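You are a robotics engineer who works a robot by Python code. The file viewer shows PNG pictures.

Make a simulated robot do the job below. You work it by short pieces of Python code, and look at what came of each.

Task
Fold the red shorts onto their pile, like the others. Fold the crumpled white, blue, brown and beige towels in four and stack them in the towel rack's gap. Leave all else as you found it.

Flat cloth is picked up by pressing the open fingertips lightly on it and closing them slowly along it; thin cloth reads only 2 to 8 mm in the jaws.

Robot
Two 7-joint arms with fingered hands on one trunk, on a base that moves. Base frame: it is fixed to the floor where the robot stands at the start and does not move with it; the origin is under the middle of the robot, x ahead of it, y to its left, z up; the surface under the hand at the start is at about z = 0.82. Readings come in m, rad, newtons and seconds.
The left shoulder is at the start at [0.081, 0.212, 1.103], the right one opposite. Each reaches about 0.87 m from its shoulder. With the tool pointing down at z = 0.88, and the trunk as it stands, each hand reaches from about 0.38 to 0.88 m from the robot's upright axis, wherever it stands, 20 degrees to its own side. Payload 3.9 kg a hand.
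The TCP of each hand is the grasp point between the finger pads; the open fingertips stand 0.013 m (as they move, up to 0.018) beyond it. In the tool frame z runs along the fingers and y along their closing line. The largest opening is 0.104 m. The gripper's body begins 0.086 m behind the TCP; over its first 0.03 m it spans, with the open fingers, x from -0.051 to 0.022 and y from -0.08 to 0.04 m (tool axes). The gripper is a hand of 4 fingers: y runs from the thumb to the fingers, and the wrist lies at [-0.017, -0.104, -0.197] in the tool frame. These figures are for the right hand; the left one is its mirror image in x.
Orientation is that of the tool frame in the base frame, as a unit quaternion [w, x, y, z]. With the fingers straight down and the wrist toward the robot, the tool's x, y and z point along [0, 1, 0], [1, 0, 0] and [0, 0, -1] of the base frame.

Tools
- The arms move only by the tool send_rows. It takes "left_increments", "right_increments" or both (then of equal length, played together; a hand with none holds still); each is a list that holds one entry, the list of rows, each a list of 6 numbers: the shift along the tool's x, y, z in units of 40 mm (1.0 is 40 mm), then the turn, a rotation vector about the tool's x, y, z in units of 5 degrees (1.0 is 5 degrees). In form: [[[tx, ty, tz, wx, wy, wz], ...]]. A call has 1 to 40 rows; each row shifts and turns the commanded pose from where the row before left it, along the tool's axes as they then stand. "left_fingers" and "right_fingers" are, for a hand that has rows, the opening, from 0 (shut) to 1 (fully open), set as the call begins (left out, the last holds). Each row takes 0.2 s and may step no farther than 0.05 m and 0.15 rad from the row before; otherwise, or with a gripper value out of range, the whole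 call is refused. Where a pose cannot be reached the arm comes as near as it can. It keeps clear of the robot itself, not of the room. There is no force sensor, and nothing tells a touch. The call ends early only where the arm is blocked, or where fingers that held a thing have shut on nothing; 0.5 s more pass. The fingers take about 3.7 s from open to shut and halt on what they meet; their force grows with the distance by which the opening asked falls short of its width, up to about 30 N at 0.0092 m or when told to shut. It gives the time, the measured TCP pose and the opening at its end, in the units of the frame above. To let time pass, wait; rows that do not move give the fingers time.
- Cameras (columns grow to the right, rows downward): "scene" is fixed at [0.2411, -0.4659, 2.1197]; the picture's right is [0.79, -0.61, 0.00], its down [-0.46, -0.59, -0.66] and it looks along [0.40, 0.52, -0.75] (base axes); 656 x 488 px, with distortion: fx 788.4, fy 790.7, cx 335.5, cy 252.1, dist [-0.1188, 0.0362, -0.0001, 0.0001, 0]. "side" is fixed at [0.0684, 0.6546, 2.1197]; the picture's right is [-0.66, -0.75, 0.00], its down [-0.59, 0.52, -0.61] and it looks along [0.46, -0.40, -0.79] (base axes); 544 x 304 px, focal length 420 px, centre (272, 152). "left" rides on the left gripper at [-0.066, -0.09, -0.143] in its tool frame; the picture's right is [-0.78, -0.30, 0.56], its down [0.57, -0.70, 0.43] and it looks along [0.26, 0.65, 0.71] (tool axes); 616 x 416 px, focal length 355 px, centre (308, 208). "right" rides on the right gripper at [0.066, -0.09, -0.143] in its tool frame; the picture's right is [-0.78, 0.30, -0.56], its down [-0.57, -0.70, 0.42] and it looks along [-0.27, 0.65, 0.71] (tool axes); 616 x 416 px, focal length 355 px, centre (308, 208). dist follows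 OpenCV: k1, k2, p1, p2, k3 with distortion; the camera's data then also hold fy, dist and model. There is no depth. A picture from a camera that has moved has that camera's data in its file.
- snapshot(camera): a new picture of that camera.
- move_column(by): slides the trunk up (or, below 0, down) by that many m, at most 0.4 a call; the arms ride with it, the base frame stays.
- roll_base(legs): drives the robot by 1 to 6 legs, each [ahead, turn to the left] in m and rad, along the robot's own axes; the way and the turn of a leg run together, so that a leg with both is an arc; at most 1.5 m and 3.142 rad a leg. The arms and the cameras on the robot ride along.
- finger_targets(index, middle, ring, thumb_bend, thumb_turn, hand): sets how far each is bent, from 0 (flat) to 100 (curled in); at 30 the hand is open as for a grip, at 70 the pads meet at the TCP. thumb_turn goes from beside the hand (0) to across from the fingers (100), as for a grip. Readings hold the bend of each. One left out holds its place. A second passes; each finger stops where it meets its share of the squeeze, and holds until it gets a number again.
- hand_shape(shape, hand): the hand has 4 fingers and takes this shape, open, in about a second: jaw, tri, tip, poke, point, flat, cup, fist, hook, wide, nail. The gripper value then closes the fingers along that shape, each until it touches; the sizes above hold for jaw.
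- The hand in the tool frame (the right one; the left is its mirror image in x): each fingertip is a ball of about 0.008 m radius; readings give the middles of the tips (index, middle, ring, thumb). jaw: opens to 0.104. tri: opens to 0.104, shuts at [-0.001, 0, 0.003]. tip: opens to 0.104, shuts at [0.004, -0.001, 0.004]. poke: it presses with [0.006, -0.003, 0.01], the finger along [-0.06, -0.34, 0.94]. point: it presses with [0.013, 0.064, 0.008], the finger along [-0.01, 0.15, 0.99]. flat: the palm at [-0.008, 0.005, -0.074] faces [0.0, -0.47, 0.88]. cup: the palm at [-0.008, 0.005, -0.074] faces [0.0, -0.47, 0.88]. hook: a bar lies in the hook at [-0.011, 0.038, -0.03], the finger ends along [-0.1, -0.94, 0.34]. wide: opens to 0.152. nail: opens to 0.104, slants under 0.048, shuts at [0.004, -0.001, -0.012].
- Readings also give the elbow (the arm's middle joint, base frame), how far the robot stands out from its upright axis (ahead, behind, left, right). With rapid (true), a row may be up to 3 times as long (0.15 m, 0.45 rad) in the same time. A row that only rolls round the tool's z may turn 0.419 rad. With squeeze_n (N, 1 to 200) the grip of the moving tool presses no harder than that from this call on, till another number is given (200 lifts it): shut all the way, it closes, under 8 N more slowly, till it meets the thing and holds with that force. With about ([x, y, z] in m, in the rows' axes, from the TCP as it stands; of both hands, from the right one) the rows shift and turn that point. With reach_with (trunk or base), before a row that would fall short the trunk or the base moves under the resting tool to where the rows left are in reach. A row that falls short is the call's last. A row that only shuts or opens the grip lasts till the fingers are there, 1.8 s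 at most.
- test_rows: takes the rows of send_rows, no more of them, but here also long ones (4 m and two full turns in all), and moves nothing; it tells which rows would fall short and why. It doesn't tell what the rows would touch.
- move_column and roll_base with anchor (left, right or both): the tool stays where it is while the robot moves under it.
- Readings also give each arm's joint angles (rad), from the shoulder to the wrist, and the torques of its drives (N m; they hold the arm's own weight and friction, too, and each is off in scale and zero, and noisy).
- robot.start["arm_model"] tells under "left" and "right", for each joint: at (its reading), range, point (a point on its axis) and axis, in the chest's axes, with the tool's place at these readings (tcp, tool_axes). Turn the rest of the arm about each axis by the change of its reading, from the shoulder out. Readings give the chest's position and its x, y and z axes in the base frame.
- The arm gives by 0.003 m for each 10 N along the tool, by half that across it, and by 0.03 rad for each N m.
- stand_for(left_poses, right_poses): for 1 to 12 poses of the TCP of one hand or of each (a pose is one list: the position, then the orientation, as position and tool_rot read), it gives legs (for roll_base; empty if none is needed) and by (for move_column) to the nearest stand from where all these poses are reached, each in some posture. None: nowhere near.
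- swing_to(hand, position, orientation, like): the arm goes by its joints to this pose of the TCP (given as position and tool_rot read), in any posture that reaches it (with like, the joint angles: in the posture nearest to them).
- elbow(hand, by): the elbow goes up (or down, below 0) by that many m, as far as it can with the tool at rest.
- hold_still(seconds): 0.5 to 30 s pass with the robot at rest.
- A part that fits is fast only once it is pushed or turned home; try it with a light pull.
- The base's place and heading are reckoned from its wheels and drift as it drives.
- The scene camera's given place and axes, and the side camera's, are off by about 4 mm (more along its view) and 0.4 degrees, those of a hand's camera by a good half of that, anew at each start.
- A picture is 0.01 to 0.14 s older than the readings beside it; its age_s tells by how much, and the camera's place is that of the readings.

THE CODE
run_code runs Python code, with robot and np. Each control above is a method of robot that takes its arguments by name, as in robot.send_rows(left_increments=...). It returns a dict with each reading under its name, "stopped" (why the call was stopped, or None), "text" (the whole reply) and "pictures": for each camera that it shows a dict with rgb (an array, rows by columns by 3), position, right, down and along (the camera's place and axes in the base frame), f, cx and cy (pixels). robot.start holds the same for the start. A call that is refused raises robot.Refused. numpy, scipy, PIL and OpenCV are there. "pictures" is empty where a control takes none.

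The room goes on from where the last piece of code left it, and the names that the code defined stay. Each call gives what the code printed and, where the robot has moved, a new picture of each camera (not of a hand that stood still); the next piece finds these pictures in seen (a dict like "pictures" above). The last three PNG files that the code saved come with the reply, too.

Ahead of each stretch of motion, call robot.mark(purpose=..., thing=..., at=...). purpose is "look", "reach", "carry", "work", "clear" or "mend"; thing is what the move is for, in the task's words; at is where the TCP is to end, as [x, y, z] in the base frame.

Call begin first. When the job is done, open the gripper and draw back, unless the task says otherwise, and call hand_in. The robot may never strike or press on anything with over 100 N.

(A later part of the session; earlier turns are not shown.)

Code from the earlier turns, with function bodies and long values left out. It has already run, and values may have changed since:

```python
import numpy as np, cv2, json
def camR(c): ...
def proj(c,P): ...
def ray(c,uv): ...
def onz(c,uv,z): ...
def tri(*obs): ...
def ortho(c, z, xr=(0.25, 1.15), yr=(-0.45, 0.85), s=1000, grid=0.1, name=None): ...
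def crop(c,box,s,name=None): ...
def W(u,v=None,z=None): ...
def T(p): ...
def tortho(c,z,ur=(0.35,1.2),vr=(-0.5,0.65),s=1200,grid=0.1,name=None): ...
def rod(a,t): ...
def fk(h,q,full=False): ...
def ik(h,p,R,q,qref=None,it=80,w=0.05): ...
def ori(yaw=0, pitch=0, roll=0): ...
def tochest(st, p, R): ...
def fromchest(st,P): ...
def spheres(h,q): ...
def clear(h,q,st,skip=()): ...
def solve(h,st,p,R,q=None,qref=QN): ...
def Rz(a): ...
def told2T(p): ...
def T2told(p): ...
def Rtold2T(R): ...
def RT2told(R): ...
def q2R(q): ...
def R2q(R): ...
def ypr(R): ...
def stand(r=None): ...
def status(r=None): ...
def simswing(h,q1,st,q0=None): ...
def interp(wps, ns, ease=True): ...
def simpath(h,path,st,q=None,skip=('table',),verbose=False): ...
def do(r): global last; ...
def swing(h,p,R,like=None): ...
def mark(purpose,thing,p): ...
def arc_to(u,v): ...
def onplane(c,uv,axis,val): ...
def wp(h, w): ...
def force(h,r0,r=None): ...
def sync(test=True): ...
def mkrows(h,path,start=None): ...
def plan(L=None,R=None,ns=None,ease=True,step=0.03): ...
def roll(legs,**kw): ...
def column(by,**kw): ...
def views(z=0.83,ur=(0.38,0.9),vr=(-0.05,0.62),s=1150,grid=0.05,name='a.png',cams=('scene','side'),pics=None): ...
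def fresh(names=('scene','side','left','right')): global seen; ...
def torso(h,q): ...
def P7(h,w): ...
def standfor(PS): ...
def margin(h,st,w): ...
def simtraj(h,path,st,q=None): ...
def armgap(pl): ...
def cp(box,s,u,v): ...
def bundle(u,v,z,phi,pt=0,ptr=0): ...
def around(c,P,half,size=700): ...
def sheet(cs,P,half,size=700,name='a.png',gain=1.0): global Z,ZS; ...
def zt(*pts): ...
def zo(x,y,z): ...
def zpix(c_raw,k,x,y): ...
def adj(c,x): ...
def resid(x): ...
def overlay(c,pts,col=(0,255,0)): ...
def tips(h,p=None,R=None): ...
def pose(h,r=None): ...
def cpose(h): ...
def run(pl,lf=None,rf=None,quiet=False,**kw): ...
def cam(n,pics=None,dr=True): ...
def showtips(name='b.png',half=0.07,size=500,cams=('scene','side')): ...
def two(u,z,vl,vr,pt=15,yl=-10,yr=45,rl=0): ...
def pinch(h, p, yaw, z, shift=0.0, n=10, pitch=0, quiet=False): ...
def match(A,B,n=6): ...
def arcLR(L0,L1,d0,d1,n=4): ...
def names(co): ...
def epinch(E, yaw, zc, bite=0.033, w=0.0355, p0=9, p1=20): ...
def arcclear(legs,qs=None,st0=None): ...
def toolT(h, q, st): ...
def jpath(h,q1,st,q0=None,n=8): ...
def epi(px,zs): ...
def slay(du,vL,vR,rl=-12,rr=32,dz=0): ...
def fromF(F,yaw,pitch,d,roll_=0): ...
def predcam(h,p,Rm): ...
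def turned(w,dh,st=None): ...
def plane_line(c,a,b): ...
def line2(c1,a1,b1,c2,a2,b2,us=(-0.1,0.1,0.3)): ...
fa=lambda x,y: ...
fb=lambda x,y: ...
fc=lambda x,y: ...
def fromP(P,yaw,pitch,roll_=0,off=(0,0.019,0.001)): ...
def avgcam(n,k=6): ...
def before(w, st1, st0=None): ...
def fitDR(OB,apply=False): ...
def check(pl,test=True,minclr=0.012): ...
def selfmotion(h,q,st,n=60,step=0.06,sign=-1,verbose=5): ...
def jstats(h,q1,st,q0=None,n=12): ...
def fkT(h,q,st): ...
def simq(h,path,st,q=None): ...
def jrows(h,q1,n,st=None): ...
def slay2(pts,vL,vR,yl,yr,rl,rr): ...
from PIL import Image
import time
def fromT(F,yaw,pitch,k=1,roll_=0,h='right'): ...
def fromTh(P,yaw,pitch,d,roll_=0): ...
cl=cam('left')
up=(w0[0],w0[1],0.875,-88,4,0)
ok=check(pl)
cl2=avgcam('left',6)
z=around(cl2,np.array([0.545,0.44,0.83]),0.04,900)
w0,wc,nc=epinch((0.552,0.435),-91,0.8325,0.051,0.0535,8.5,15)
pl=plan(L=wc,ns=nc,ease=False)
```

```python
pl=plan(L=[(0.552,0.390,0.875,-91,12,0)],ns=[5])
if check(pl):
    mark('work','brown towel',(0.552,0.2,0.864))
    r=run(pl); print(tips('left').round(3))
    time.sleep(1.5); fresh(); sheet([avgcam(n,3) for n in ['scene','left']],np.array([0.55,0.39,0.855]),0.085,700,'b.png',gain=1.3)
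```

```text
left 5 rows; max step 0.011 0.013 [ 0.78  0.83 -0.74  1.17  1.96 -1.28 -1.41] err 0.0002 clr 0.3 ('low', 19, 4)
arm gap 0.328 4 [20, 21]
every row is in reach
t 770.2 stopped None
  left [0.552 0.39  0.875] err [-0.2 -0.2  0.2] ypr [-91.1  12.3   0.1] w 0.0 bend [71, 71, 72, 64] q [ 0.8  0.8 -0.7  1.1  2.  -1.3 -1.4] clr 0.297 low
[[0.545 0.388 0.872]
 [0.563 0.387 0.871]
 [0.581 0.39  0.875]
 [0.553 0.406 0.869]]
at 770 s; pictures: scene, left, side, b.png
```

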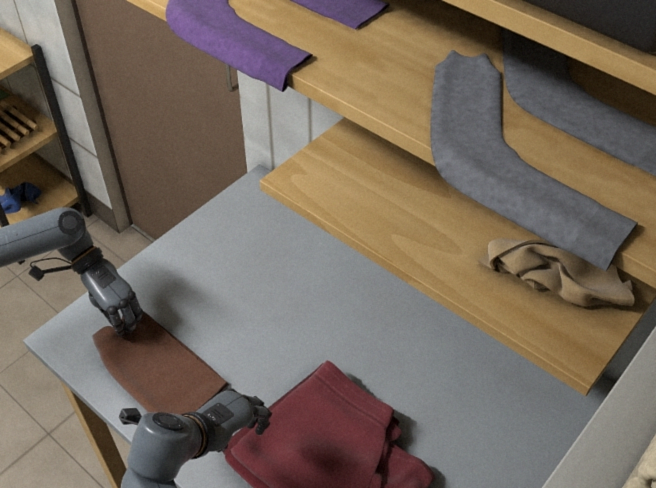

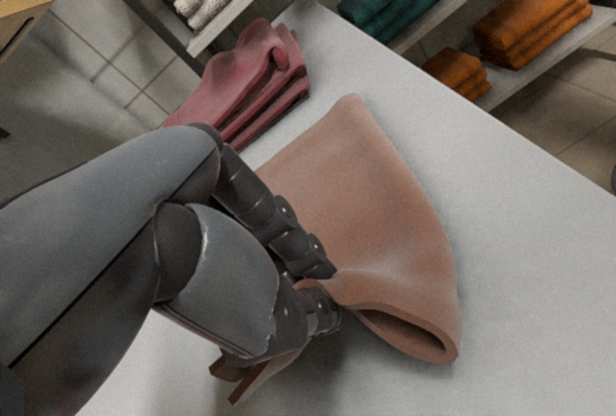

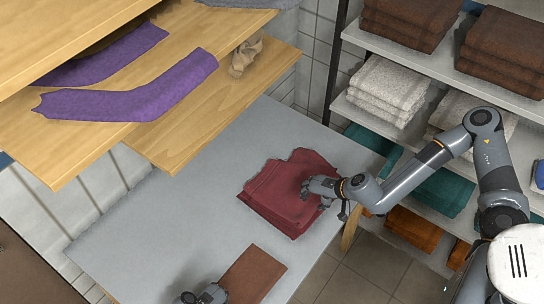

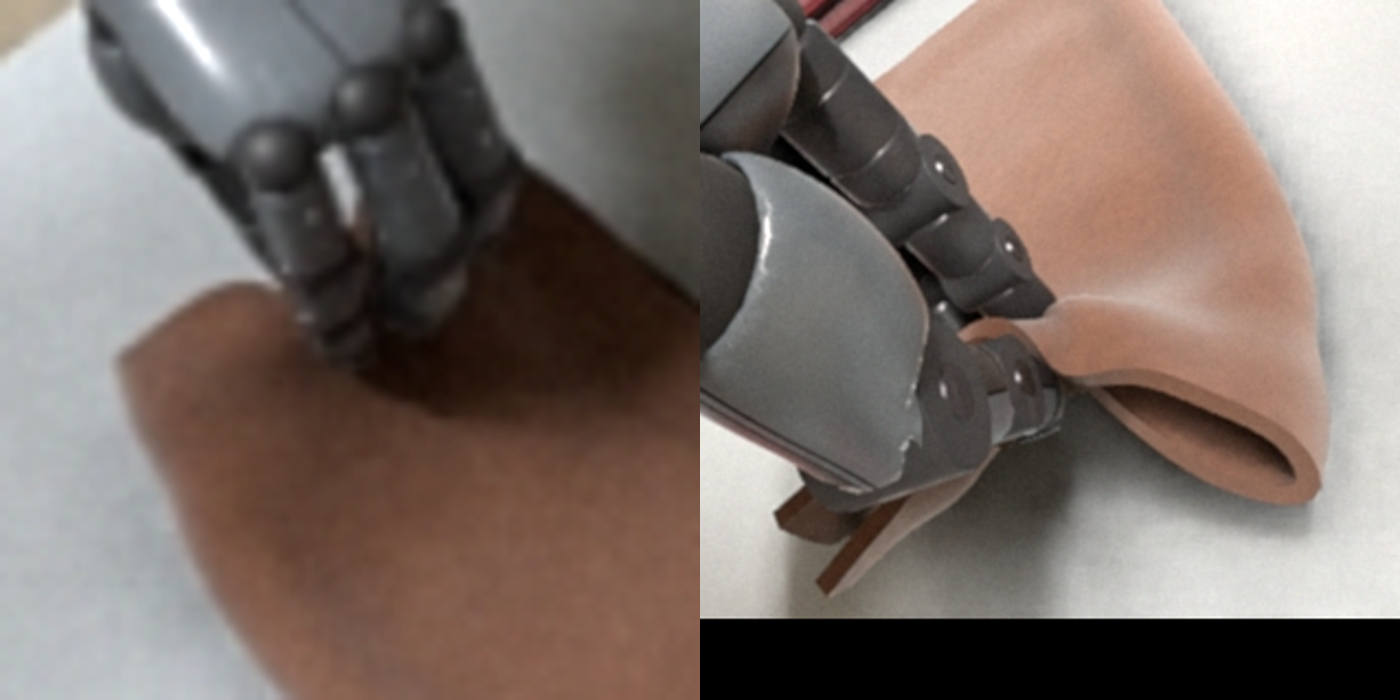

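```python
ws=[(0.552,0.362,0.905,-91,8,0),(0.551,0.305,0.925,-91,2,0),(0.550,0.245,0.906,-91,-4,0),(0.549,0.197,0.866,-91,-9,0)]
pl=plan(L=ws,ns=[3,4,4,5])
if check(pl):
    r=run(pl); print(tips('left').round(3))
    time.sleep(1.5); fresh(); sheet([avgcam(n,3) for n in ['scene','side','left','right']],np.array([0.55,0.22,0.845]),0.12,650,'b.png',gain=1.3)
    views(z=0.83,ur=(0.40,0.72),vr=(0.08,0.42),s=1800,grid=0.02,cams=('scene','side'))
```

```text
left 16 rows; max step 0.017 0.028 [ 1.05  0.53 -1.12  1.3   1.51 -1.1  -0.77] err 0.0001 clr 0.204 ('low', 15, 13)
arm gap 0.133 15 [13, 21]
every row is in reach
t 773.9 stopped None
  left [0.549 0.197 0.867] err [ 0.2 -0.5  0.9] ypr [-90.9  -8.9   0.1] w 0.0 bend [71, 71, 72, 64] q [ 1.1  0.5 -1.1  1.3  1.5 -1.1 -0.8] clr 0.198 low
[[0.542 0.196 0.864]
 [0.56  0.196 0.862]
 [0.578 0.197 0.867]
 [0.55  0.214 0.866]]
at 774 s; pictures: scene, left, side, b.png, a.png
```

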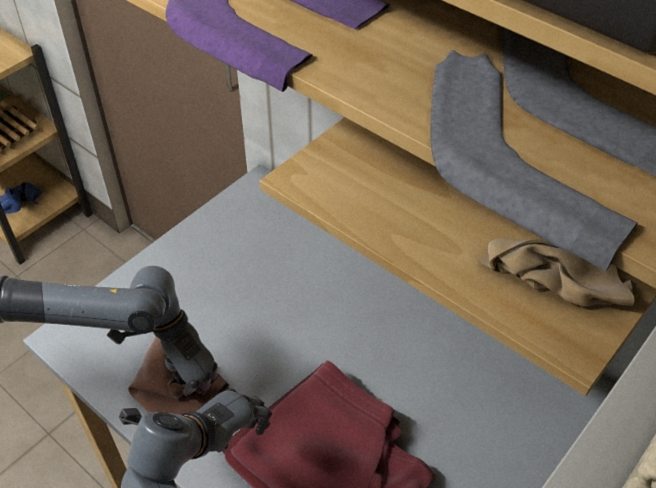

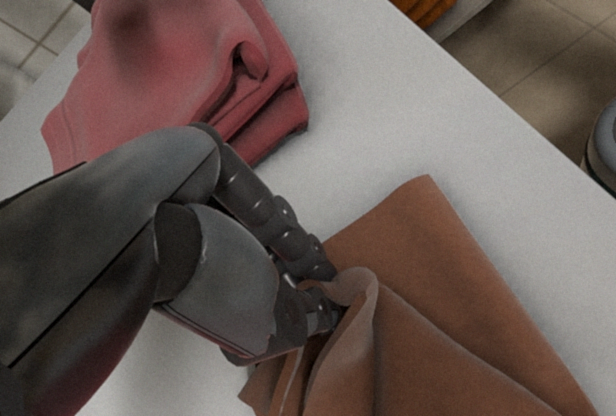

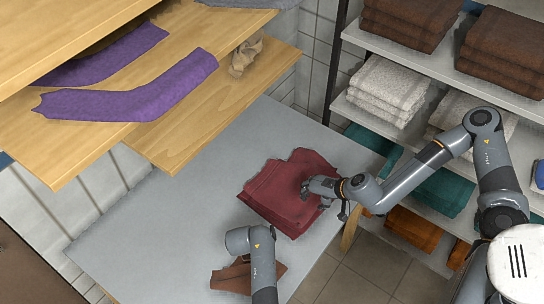

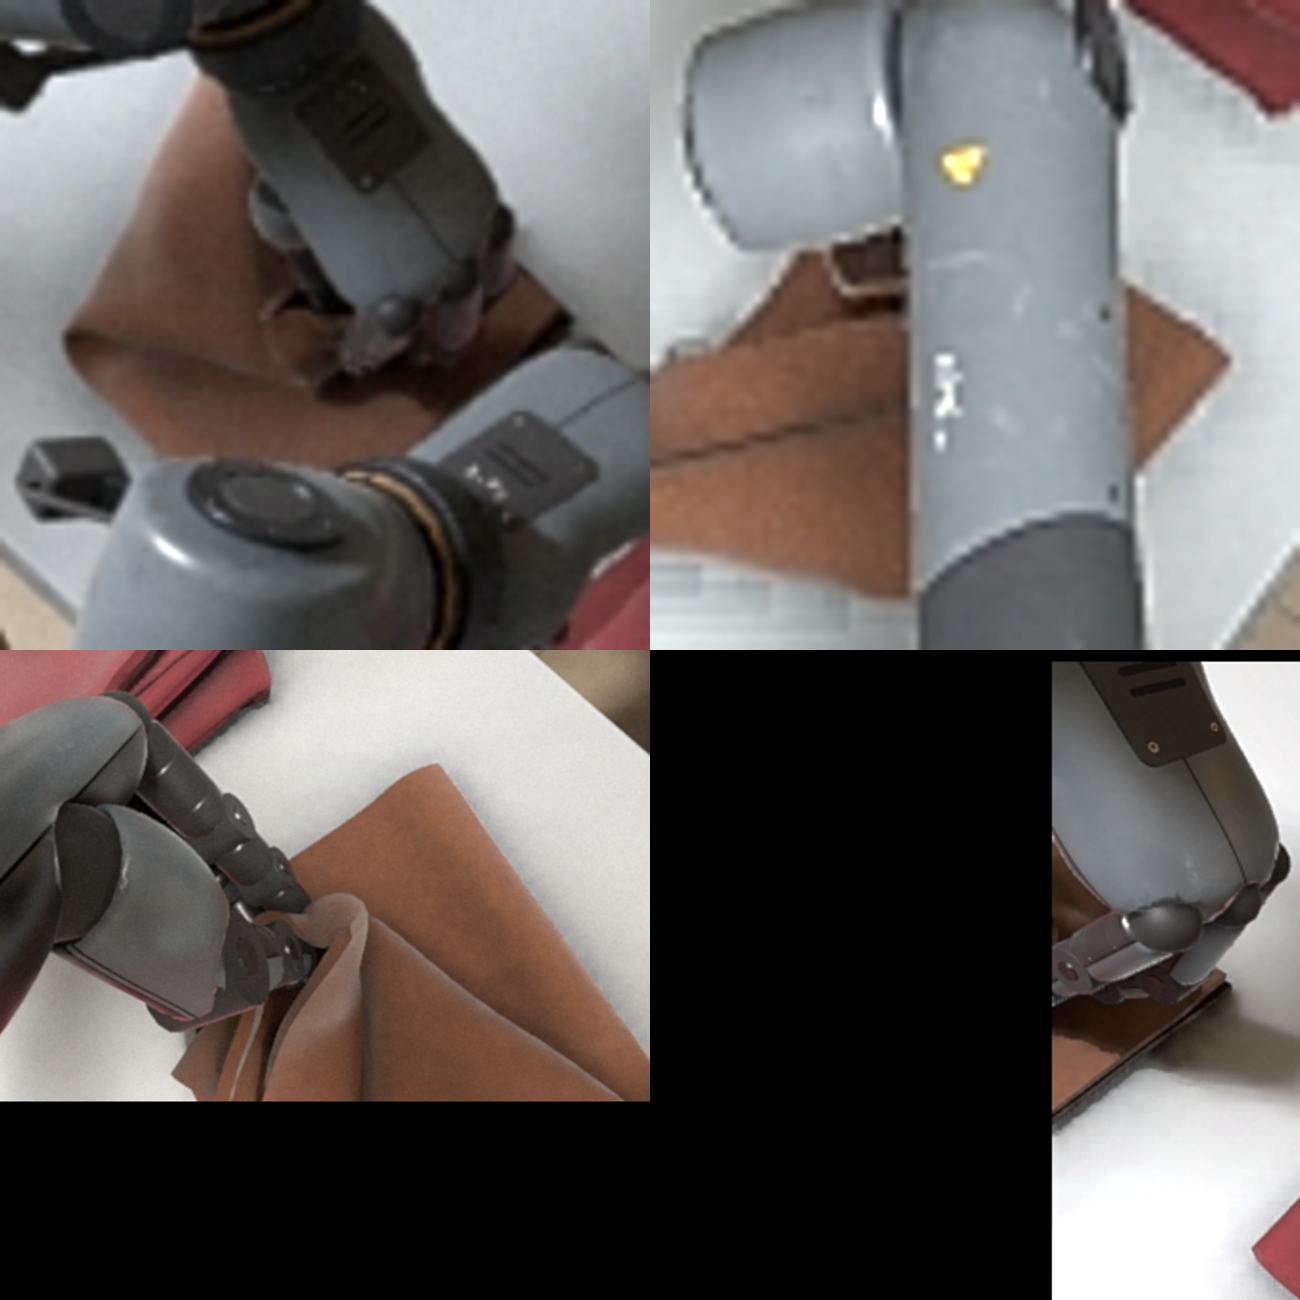

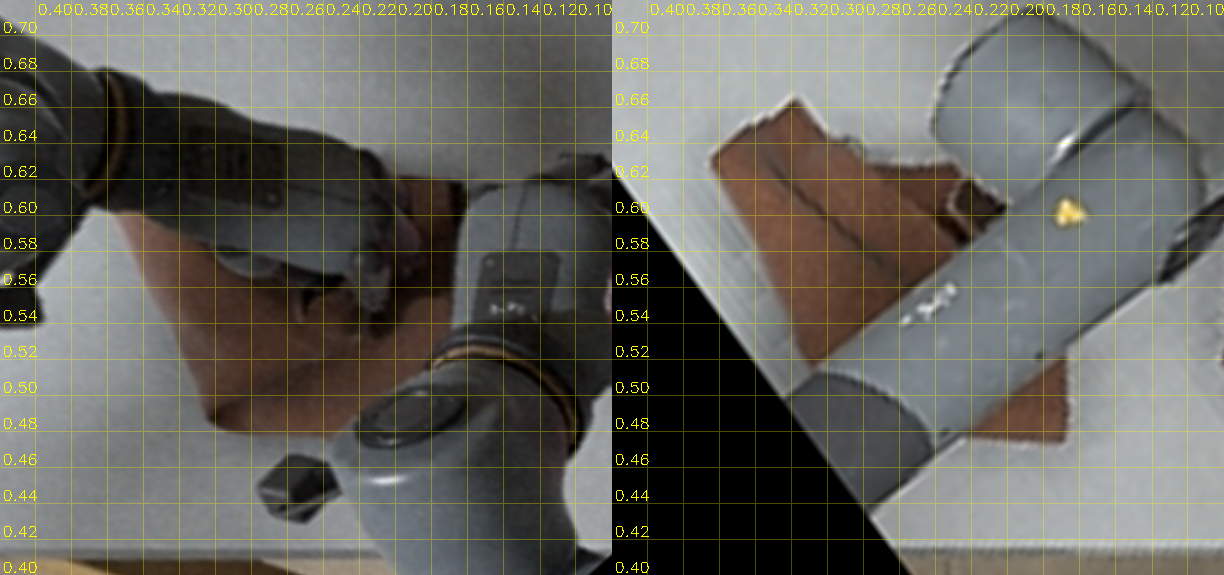

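```python
ws=[(0.550,0.245,0.915,-91,-4,0),(0.551,0.31,0.95,-91,3,0),(0.552,0.372,0.922,-91,9,0),(0.552,0.400,0.885,-91,13,0)]
pl=plan(L=ws,ns=[4,4,4,4])
if check(pl):
    mark('mend','brown towel',ws[-1][:3])
    r=run(pl); print(tips('left').round(3))
    time.sleep(2); fresh(); sheet([avgcam(n,3) for n in ['scene','side','left','right']],np.array([0.55,0.35,0.845]),0.14,650,'b.png',gain=1.3)
```

```text
left 16 rows; max step 0.020 0.032 [ 0.78  0.86 -0.73  1.18  2.   -1.29 -1.42] err 0.0002 clr 0.204 ('low', 15, 0)
arm gap 0.14 0 [13, 21]
every row is in reach
t 777.6 stopped None
  left [0.552 0.4   0.885] err [ 0.2 -0.3  0. ] ypr [-91.3  13.1   0. ] w 0.0 bend [71, 71, 72, 65] q [ 0.8  0.8 -0.7  1.1  2.  -1.3 -1.5] clr 0.295 low
[[0.544 0.398 0.881]
 [0.563 0.396 0.881]
 [0.581 0.4   0.885]
 [0.553 0.414 0.878]]
at 778 s; pictures: scene, left, side, b.png
```

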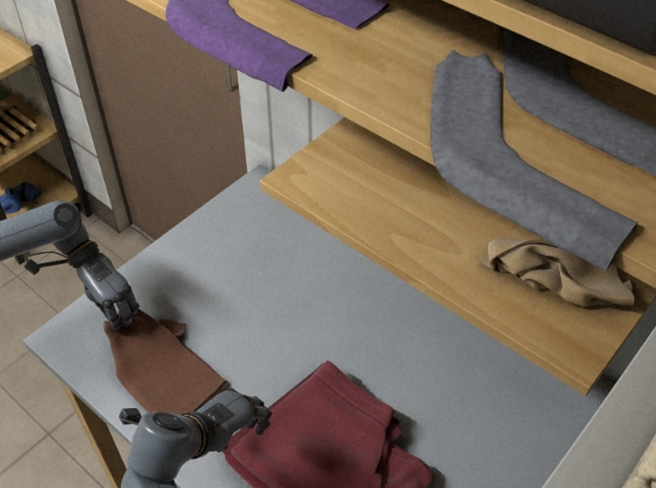

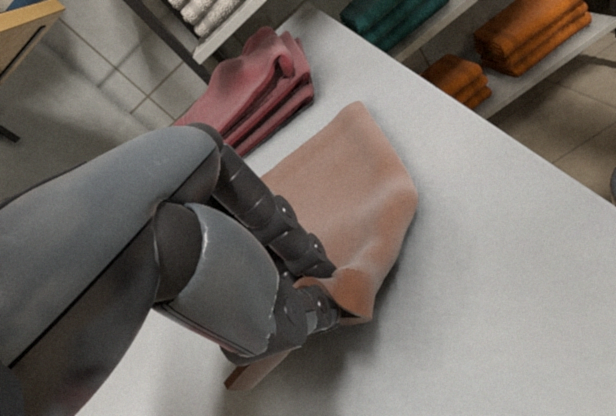

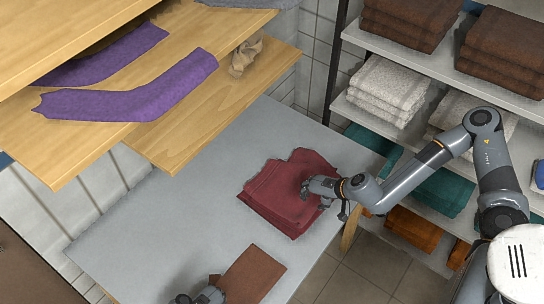

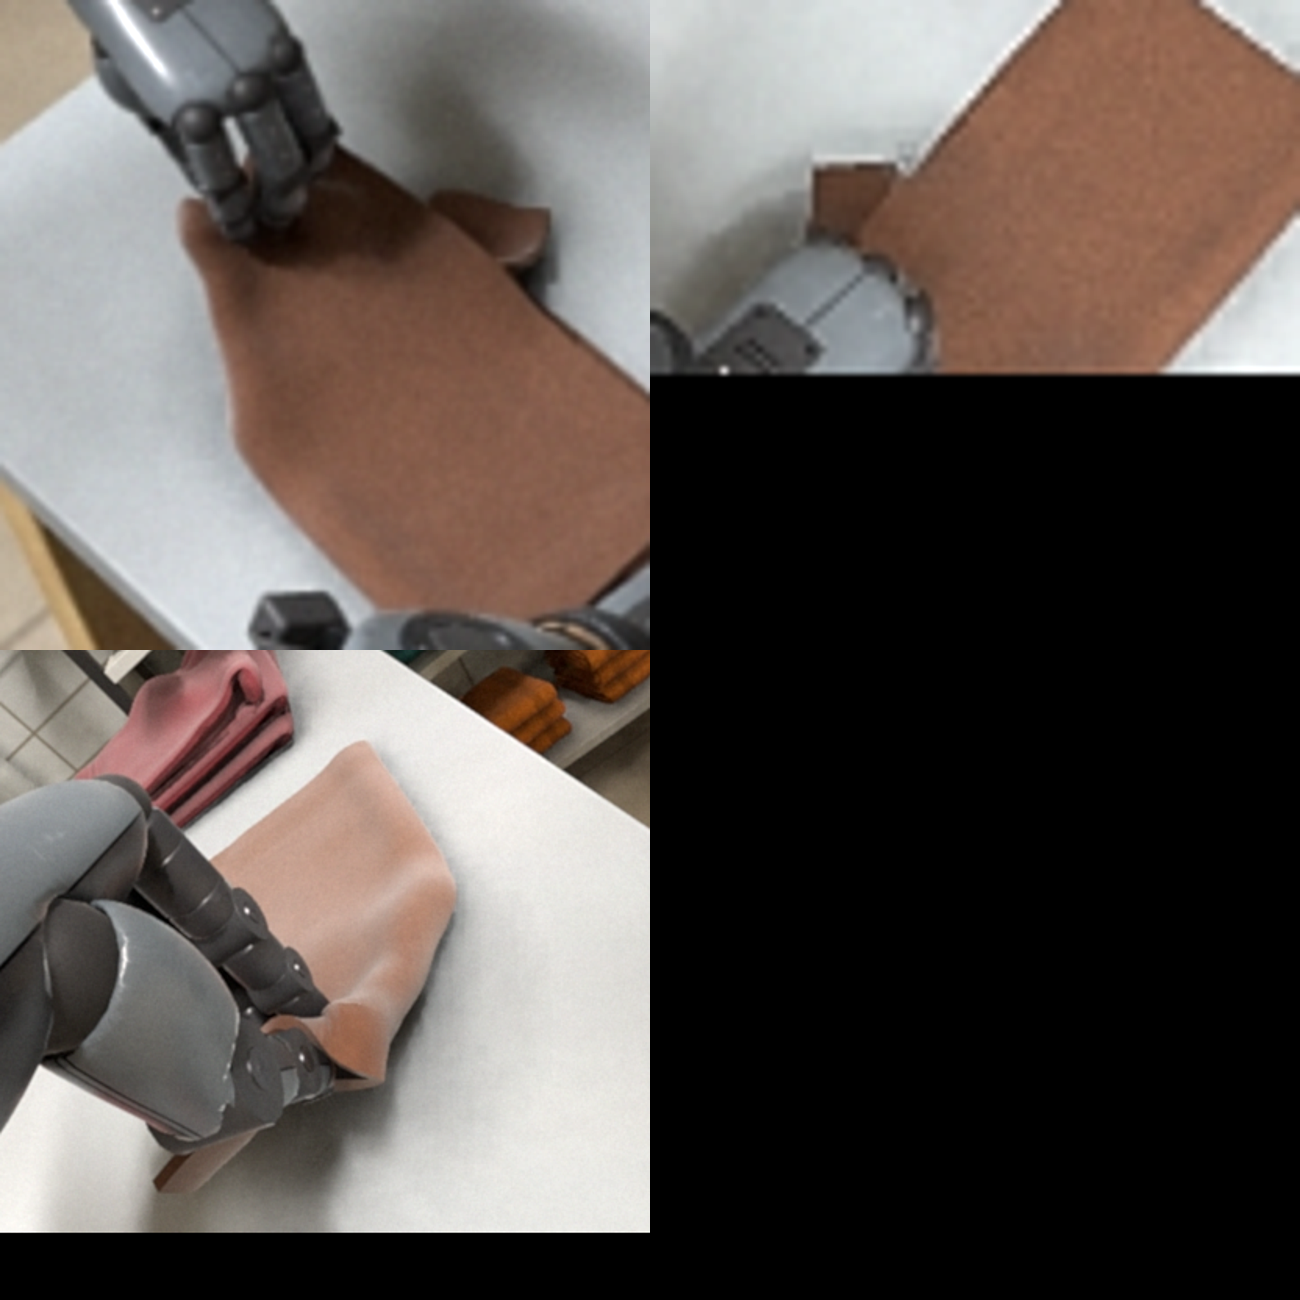

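```python
print('A',zt((335,145),(160,1185)),'crease corner',zt((187,200),(385,1082)),'D',zt((550,210),(812,165)))
for yaw,pit in [(-91,30),(-91,38),(-80,38),(-80,45)]:
    ws=[fromTh((0.553,0.405,0.846),yaw,pit,0.02),fromTh((0.60,0.405,0.844),yaw,pit,0.045)]
    pl=plan(L=ws,ns=[6,5]); print(yaw,pit,simpath('left',pl['left'],stand()))
```

```text
A (array([0.617, 0.414, 0.868]), array([0.008, 0.008])) crease corner (array([0.538, 0.429, 0.874]), array([0.005, 0.005])) D (array([0.664, 0.334, 0.83 ]), array([0.001, 0.001]))
-91 30 (array([ 0.909,  0.43 , -0.062,  0.477,  1.574, -1.639, -1.773]), np.float64(0.0228), (np.float64(0.29), 'low', 19, 10))
-91 38 (array([ 0.989,  0.426,  0.078,  0.257,  1.554, -1.712, -1.898]), np.float64(0.0364), (np.float64(0.297), 'low', 19, 10))
-80 38 (array([ 0.967,  0.426,  0.133,  0.249,  1.563, -1.569, -1.87 ]), np.float64(0.0081), (np.float64(0.294), 'low', 19, 10))
-80 45 (array([ 0.822,  0.392,  0.285,  0.466,  1.555, -1.639, -1.798]), np.float64(0.0213), (np.float64(0.302), 'low', 19, 10))
at 778 s; pictures: none, as the robot has not moved
```

```python
for yaw,pit,u0 in [(-91,18,0.553),(-85,22,0.545),(-85,26,0.54)]:
    ws=[fromTh((u0,0.405,0.845),yaw,pit,0.02),fromTh((u0+0.05,0.405,0.843),yaw,pit,0.04)]
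    pl=plan(L=ws,ns=[6,5]); print(yaw,pit,simpath('left',pl['left'],stand()))
```

```text
-91 18 (array([ 0.999,  0.433, -0.307,  0.417,  1.593, -1.522, -1.749]), np.float64(0.0055), (np.float64(0.281), 'low', 13, 10))
-85 22 (array([ 0.911,  0.602, -0.649,  0.633,  2.04 , -1.357, -1.664]), np.float64(0.0002), (np.float64(0.287), 'low', 19, 10))
-85 26 (array([ 0.905,  0.59 , -0.609,  0.579,  2.08 , -1.4  , -1.719]), np.float64(0.0002), (np.float64(0.292), 'low', 19, 10))
at 778 s; pictures: none, as the robot has not moved
```

```python
pl=plan(L=[fromTh((0.545,0.404,0.844),-86,24,0.022)],ns=[5])
if check(pl):
    r=run(pl,quiet=True)
    ws=[fromTh((0.545,0.403,0.843),-86,24,0.040),fromTh((0.592,0.405,0.843),-86,24,0.045)]
    pl=plan(L=ws,ns=[5,7],ease=False)
    if check(pl):
        r=run(pl,lf=0.28); print(tips('left').round(3))
time.sleep(1.5); fresh(); sheet([avgcam(n,3) for n in ['scene','left']],np.array([0.58,0.41,0.84]),0.09,700,'b.png',gain=1.3)
```

```text
left 5 rows; max step 0.009 0.054 [ 0.68  0.79 -0.64  1.06  2.12 -1.27 -1.57] err 0.0002 clr 0.303 ('low', 19, 0)
arm gap 0.33 0 [0, 0]
every row is in reach
left 12 rows; max step 0.009 0.000 [ 0.92  0.58 -0.62  0.58  2.05 -1.4  -1.7 ] err 0.0001 clr 0.288 ('low', 19, 11)
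arm gap 0.33 11 [0, 0]
every row is in reach
t 783.2 stopped None
  left [0.592 0.384 0.855] err [-1.3 -1.   1.4] ypr [-85.8  23.7   0.2] w 0.0281 bend [59, 59, 59, 60] q [ 1.   0.4 -0.2  0.4  1.6 -1.5 -1.7] clr 0.285 low
[[0.586 0.362 0.861]
 [0.605 0.363 0.86 ]
 [0.625 0.366 0.864]
 [0.591 0.404 0.844]]
at 783 s; pictures: scene, left, side, b.png
```

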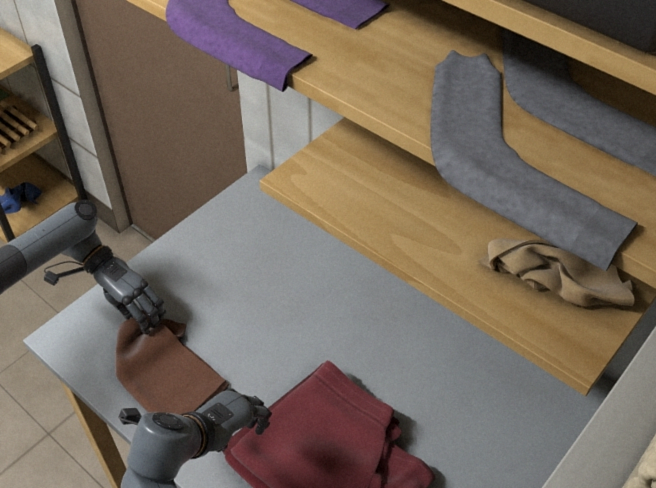

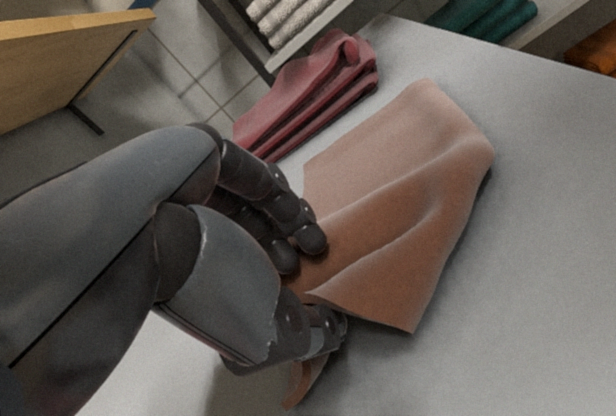

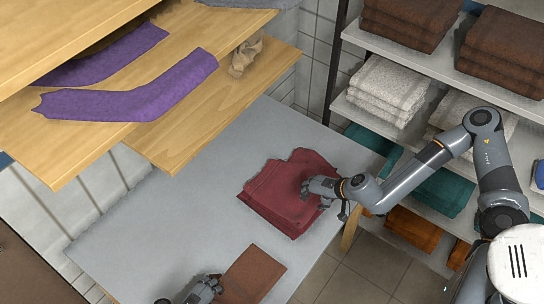

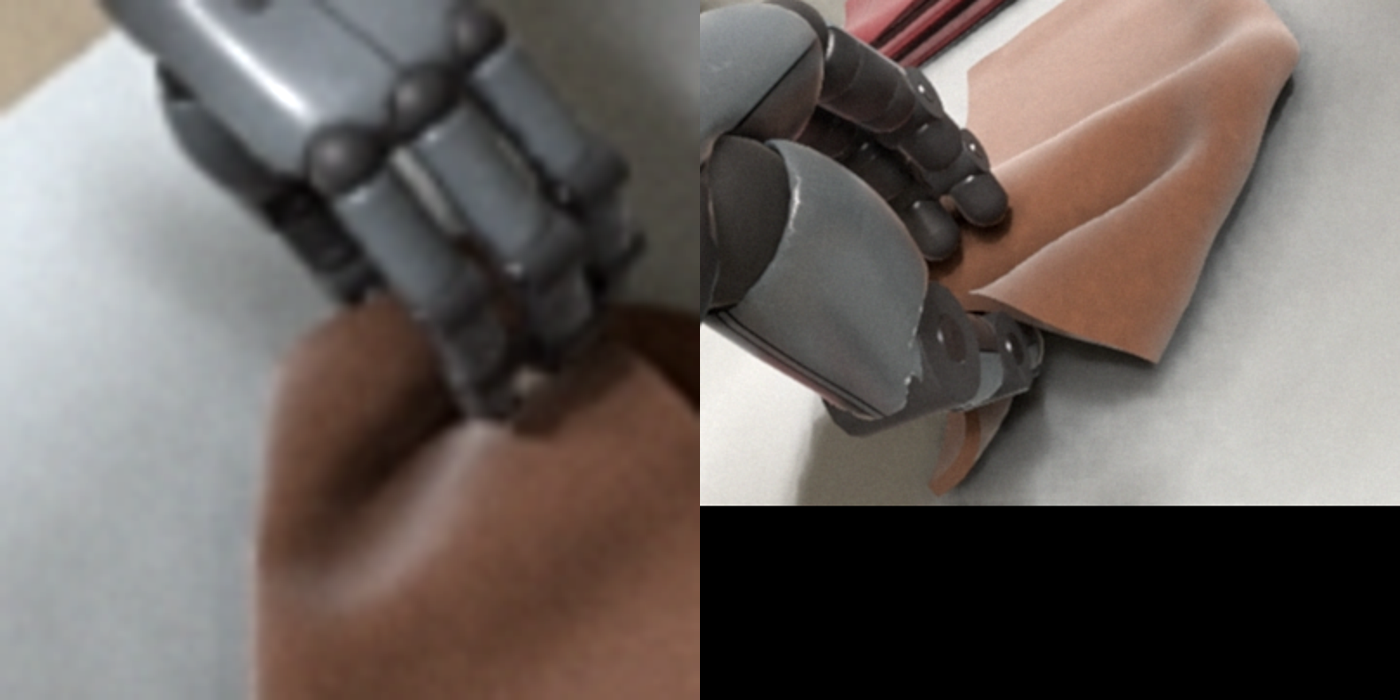

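```python
print('A',[zo(937,492,z).round(3).tolist() for z in (0.824,0.83,0.84)],'crease',[zo(1158,360,z).round(3).tolist() for z in (0.826,0.835,0.845)])
c=avgcam('left',6); z=around(c,np.array([0.61,0.41,0.835]),0.045,800); z['rgb']=(255*(z['rgb']/255.)**0.7).astype(np.uint8)
c2=avgcam('scene',8); z2=around(c2,np.array([0.61,0.39,0.835]),0.09,800); z2['rgb']=(255*(z2['rgb']/255.)**0.6).astype(np.uint8)
Image.fromarray(np.hstack([z['rgb'],z2['rgb']])).save('a.png')
```

```text
A [[0.632, 0.421, 0.824], [0.627, 0.425, 0.83], [0.617, 0.433, 0.84]] crease [[0.558, 0.415, 0.826], [0.555, 0.422, 0.835], [0.552, 0.431, 0.845]]
at 783 s; pictures: a.png
```

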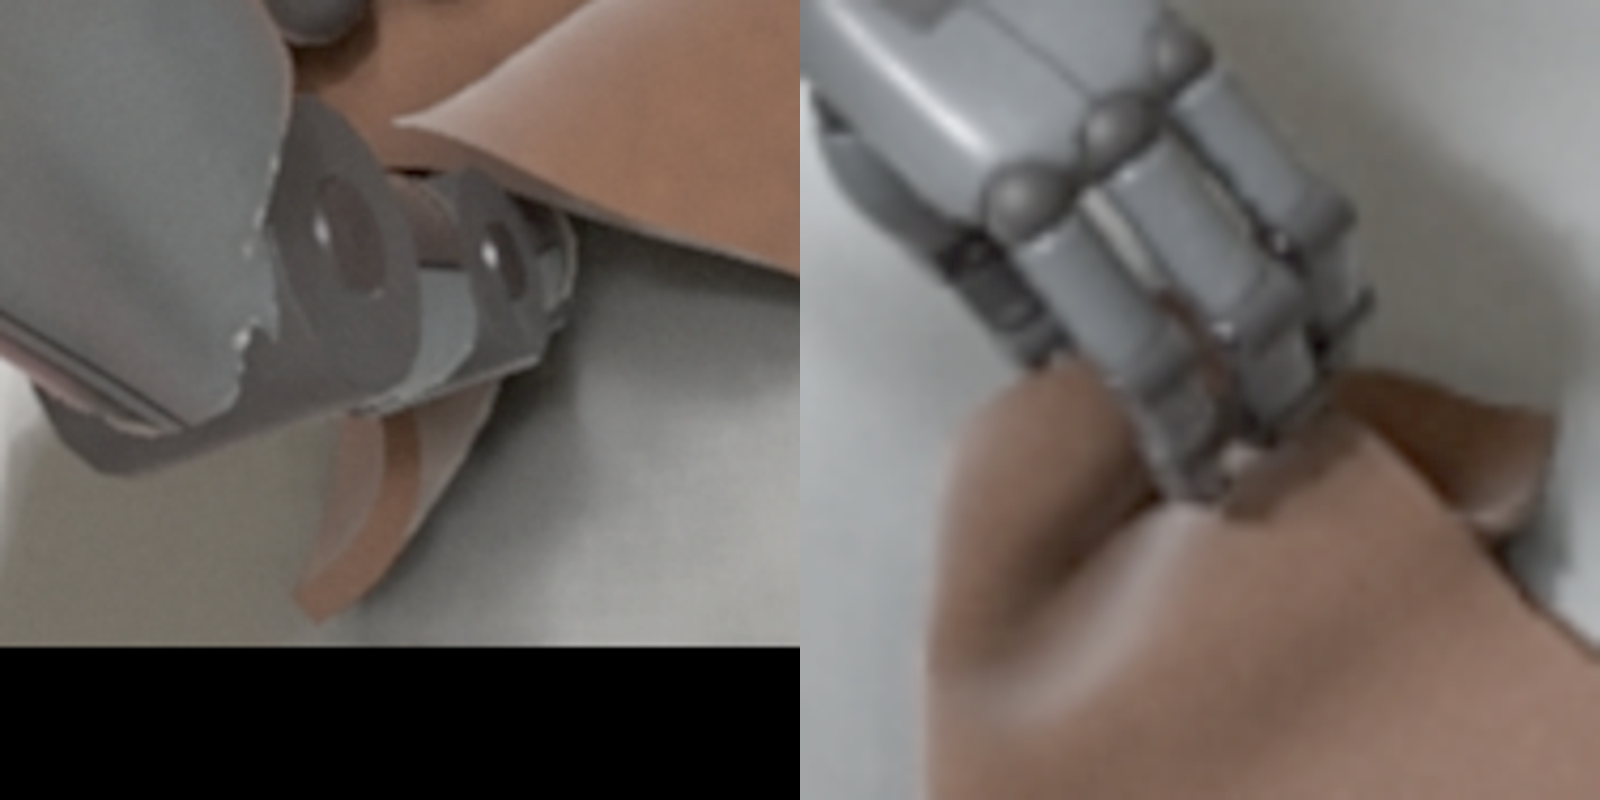

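```python
ws=[fromTh((0.593,0.400,0.848),-86,23,0.018),fromTh((0.593,0.400,0.849),-86,23,0.018)]
pl=plan(L=ws,ns=[5,2],ease=False)
if check(pl):
    r=run(pl,lf=0); print(tips('left').round(3))
fresh(); sheet([avgcam(n,3) for n in ['scene','left']],np.array([0.59,0.40,0.85]),0.07,700,'b.png',gain=1.3)
for wl in [(0.58,0.33,1.20,-60,20,0),(0.58,0.33,1.20,-30,20,0),(0.58,0.33,1.20,-90,20,0),(0.58,0.33,1.20,-10,20,0),(0.58,0.33,1.22,-120,20,0)]:
    pl=plan(L=[(0.575,0.35,0.97,-80,20,0),wl],ns=[6,10]); print(wl,simpath('left',pl['left'],stand()))
```

```text
left 7 rows; max step 0.002 0.005 [ 0.85  0.46 -0.16  0.62  1.58 -1.52 -1.66] err 0.0002 clr 0.289 ('low', 19, 0)
arm gap 0.33 6 [0, 0]
every row is in reach
t 785.1 stopped None
  left [0.592 0.39  0.856] err [-1.7 -2.6  1.2] ypr [-85.7  23.    0.2] w 0.0 bend [68, 70, 72, 70] q [ 0.9  0.4 -0.2  0.5  1.6 -1.5 -1.7] clr 0.287 low
[[0.585 0.382 0.853]
 [0.603 0.384 0.852]
 [0.62  0.392 0.854]
 [0.591 0.397 0.847]]
(0.58, 0.33, 1.2, -60, 20, 0) (array([ 0.799,  0.668, -0.069,  1.775,  1.37 , -1.467, -0.307]), np.float64(0.0002), (np.float64(0.18), 'sock', 15, 15))
(0.58, 0.33, 1.2, -30, 20, 0) (array([ 0.704,  0.654, -0.184,  2.037,  0.825, -1.418,  0.263]), np.float64(0.0002), (np.float64(0.195), 'sock', 19, 15))
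(0.58, 0.33, 1.2, -90, 20, 0) (array([ 1.04 ,  0.619, -0.082,  1.319,  1.699, -1.764, -0.815]), np.float64(0.0002), (np.float64(0.116), 'sock', 14, 15))
(0.58, 0.33, 1.2, -10, 20, 0) (array([ 0.731,  0.594, -0.313,  2.079,  0.446, -1.558,  0.593]), np.float64(0.0002), (np.float64(0.2), 'sock', 19, 15))
(0.58, 0.33, 1.22, -120, 20, 0) (array([ 1.606,  0.495, -0.334,  0.357,  1.786, -1.977, -1.483]), np.float64(0.0669), (np.float64(0.03), 'sock', 13, 15))
at 785 s; pictures: scene, left, side, b.png
```

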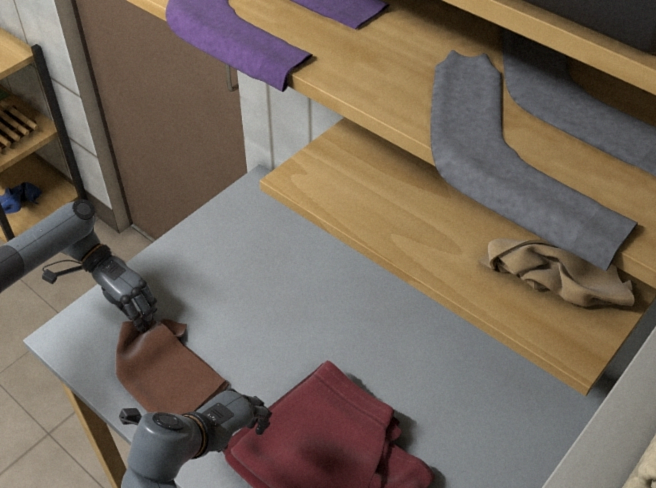

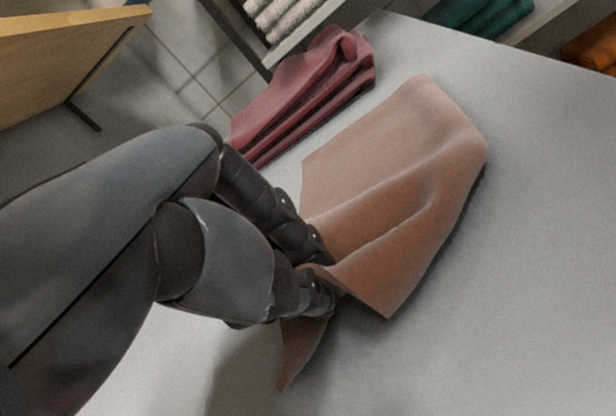

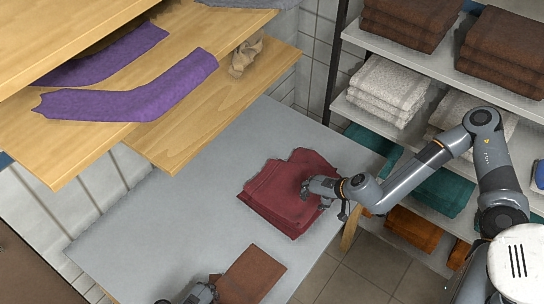

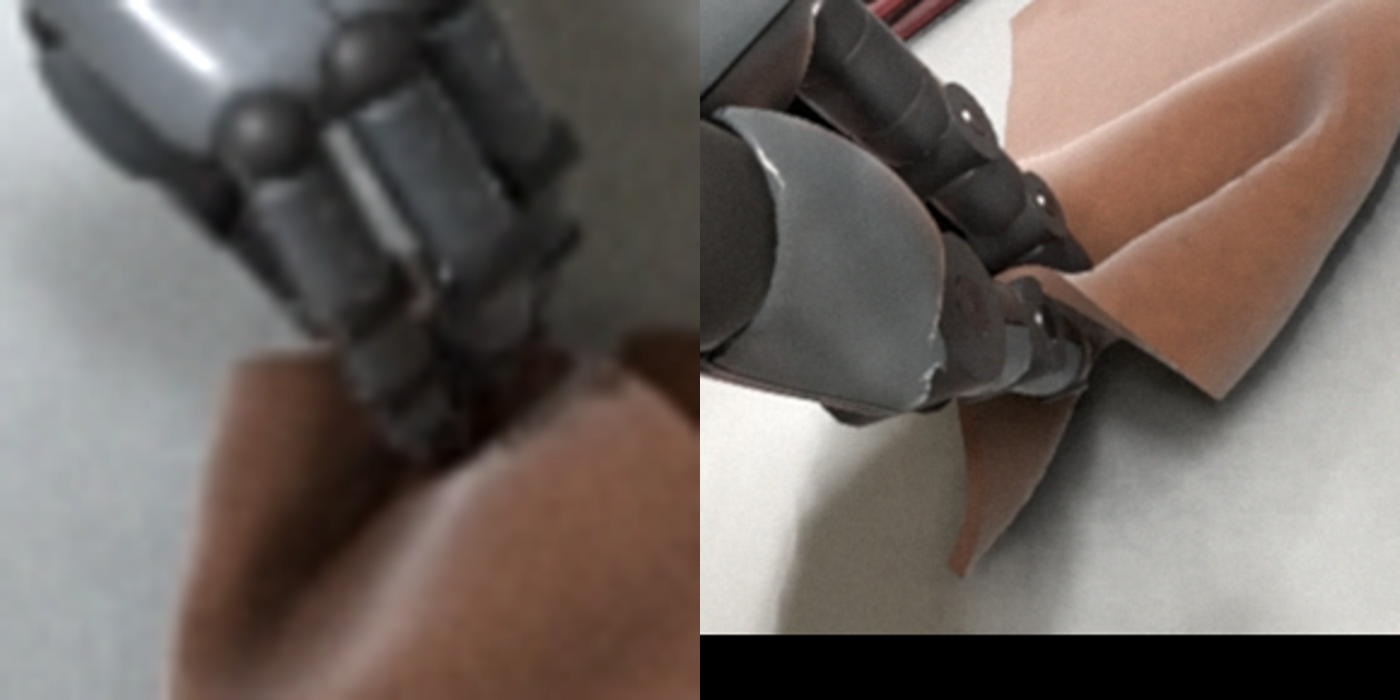

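```python
wl=(0.60,0.35,1.21,-8,20,0)
pl=plan(L=[(0.575,0.36,0.97,-74,20,0),wl],R=[(0.50,0.012,1.0,2,12,3),(0.50,0.05,1.0,12,25,20)],ns=[6,13])
if check(pl):
    mark('mend','brown towel',wl[:3])
    r=run(pl)
    time.sleep(3); fresh(); sheet([avgcam(n,3) for n in ['scene','side','left','right']],np.array([0.59,0.34,1.04]),0.22,700,'b.png',gain=1.3)
```

```text
left 19 rows; max step 0.024 0.114 [ 0.77  0.6  -0.28  2.    0.46 -1.55  0.57] err 0.0001 clr 0.181 ('sock', 19, 18)
right 19 rows; max step 0.004 0.045 [ 0.79  1.49 -1.35  2.12 -0.46 -0.35  2.24] err 0.0001 clr 0.114 ('rack2', 5, 18)
arm gap 0.293 7 [20, 20]
every row is in reach
t 790.1 stopped None
  left [0.598 0.348 1.212] err [-2.3 -2.4  1.6] ypr [-8.  20.3 -0.3] w 0.0 bend [69, 70, 72, 70] q [ 0.8  0.6 -0.3  2.   0.5 -1.5  0.5] clr 0.177 sock
  right [0.5   0.051 1.001] err [-0.3  0.9  0.6] ypr [12.3 25.2 19.7] w 0.0382 bend [56, 56, 56, 54] q [ 0.8  1.5 -1.4  2.1 -0.5 -0.4  2.2] clr 0.115 rack2
at 794 s; pictures: scene, right, left, side, b.png
```

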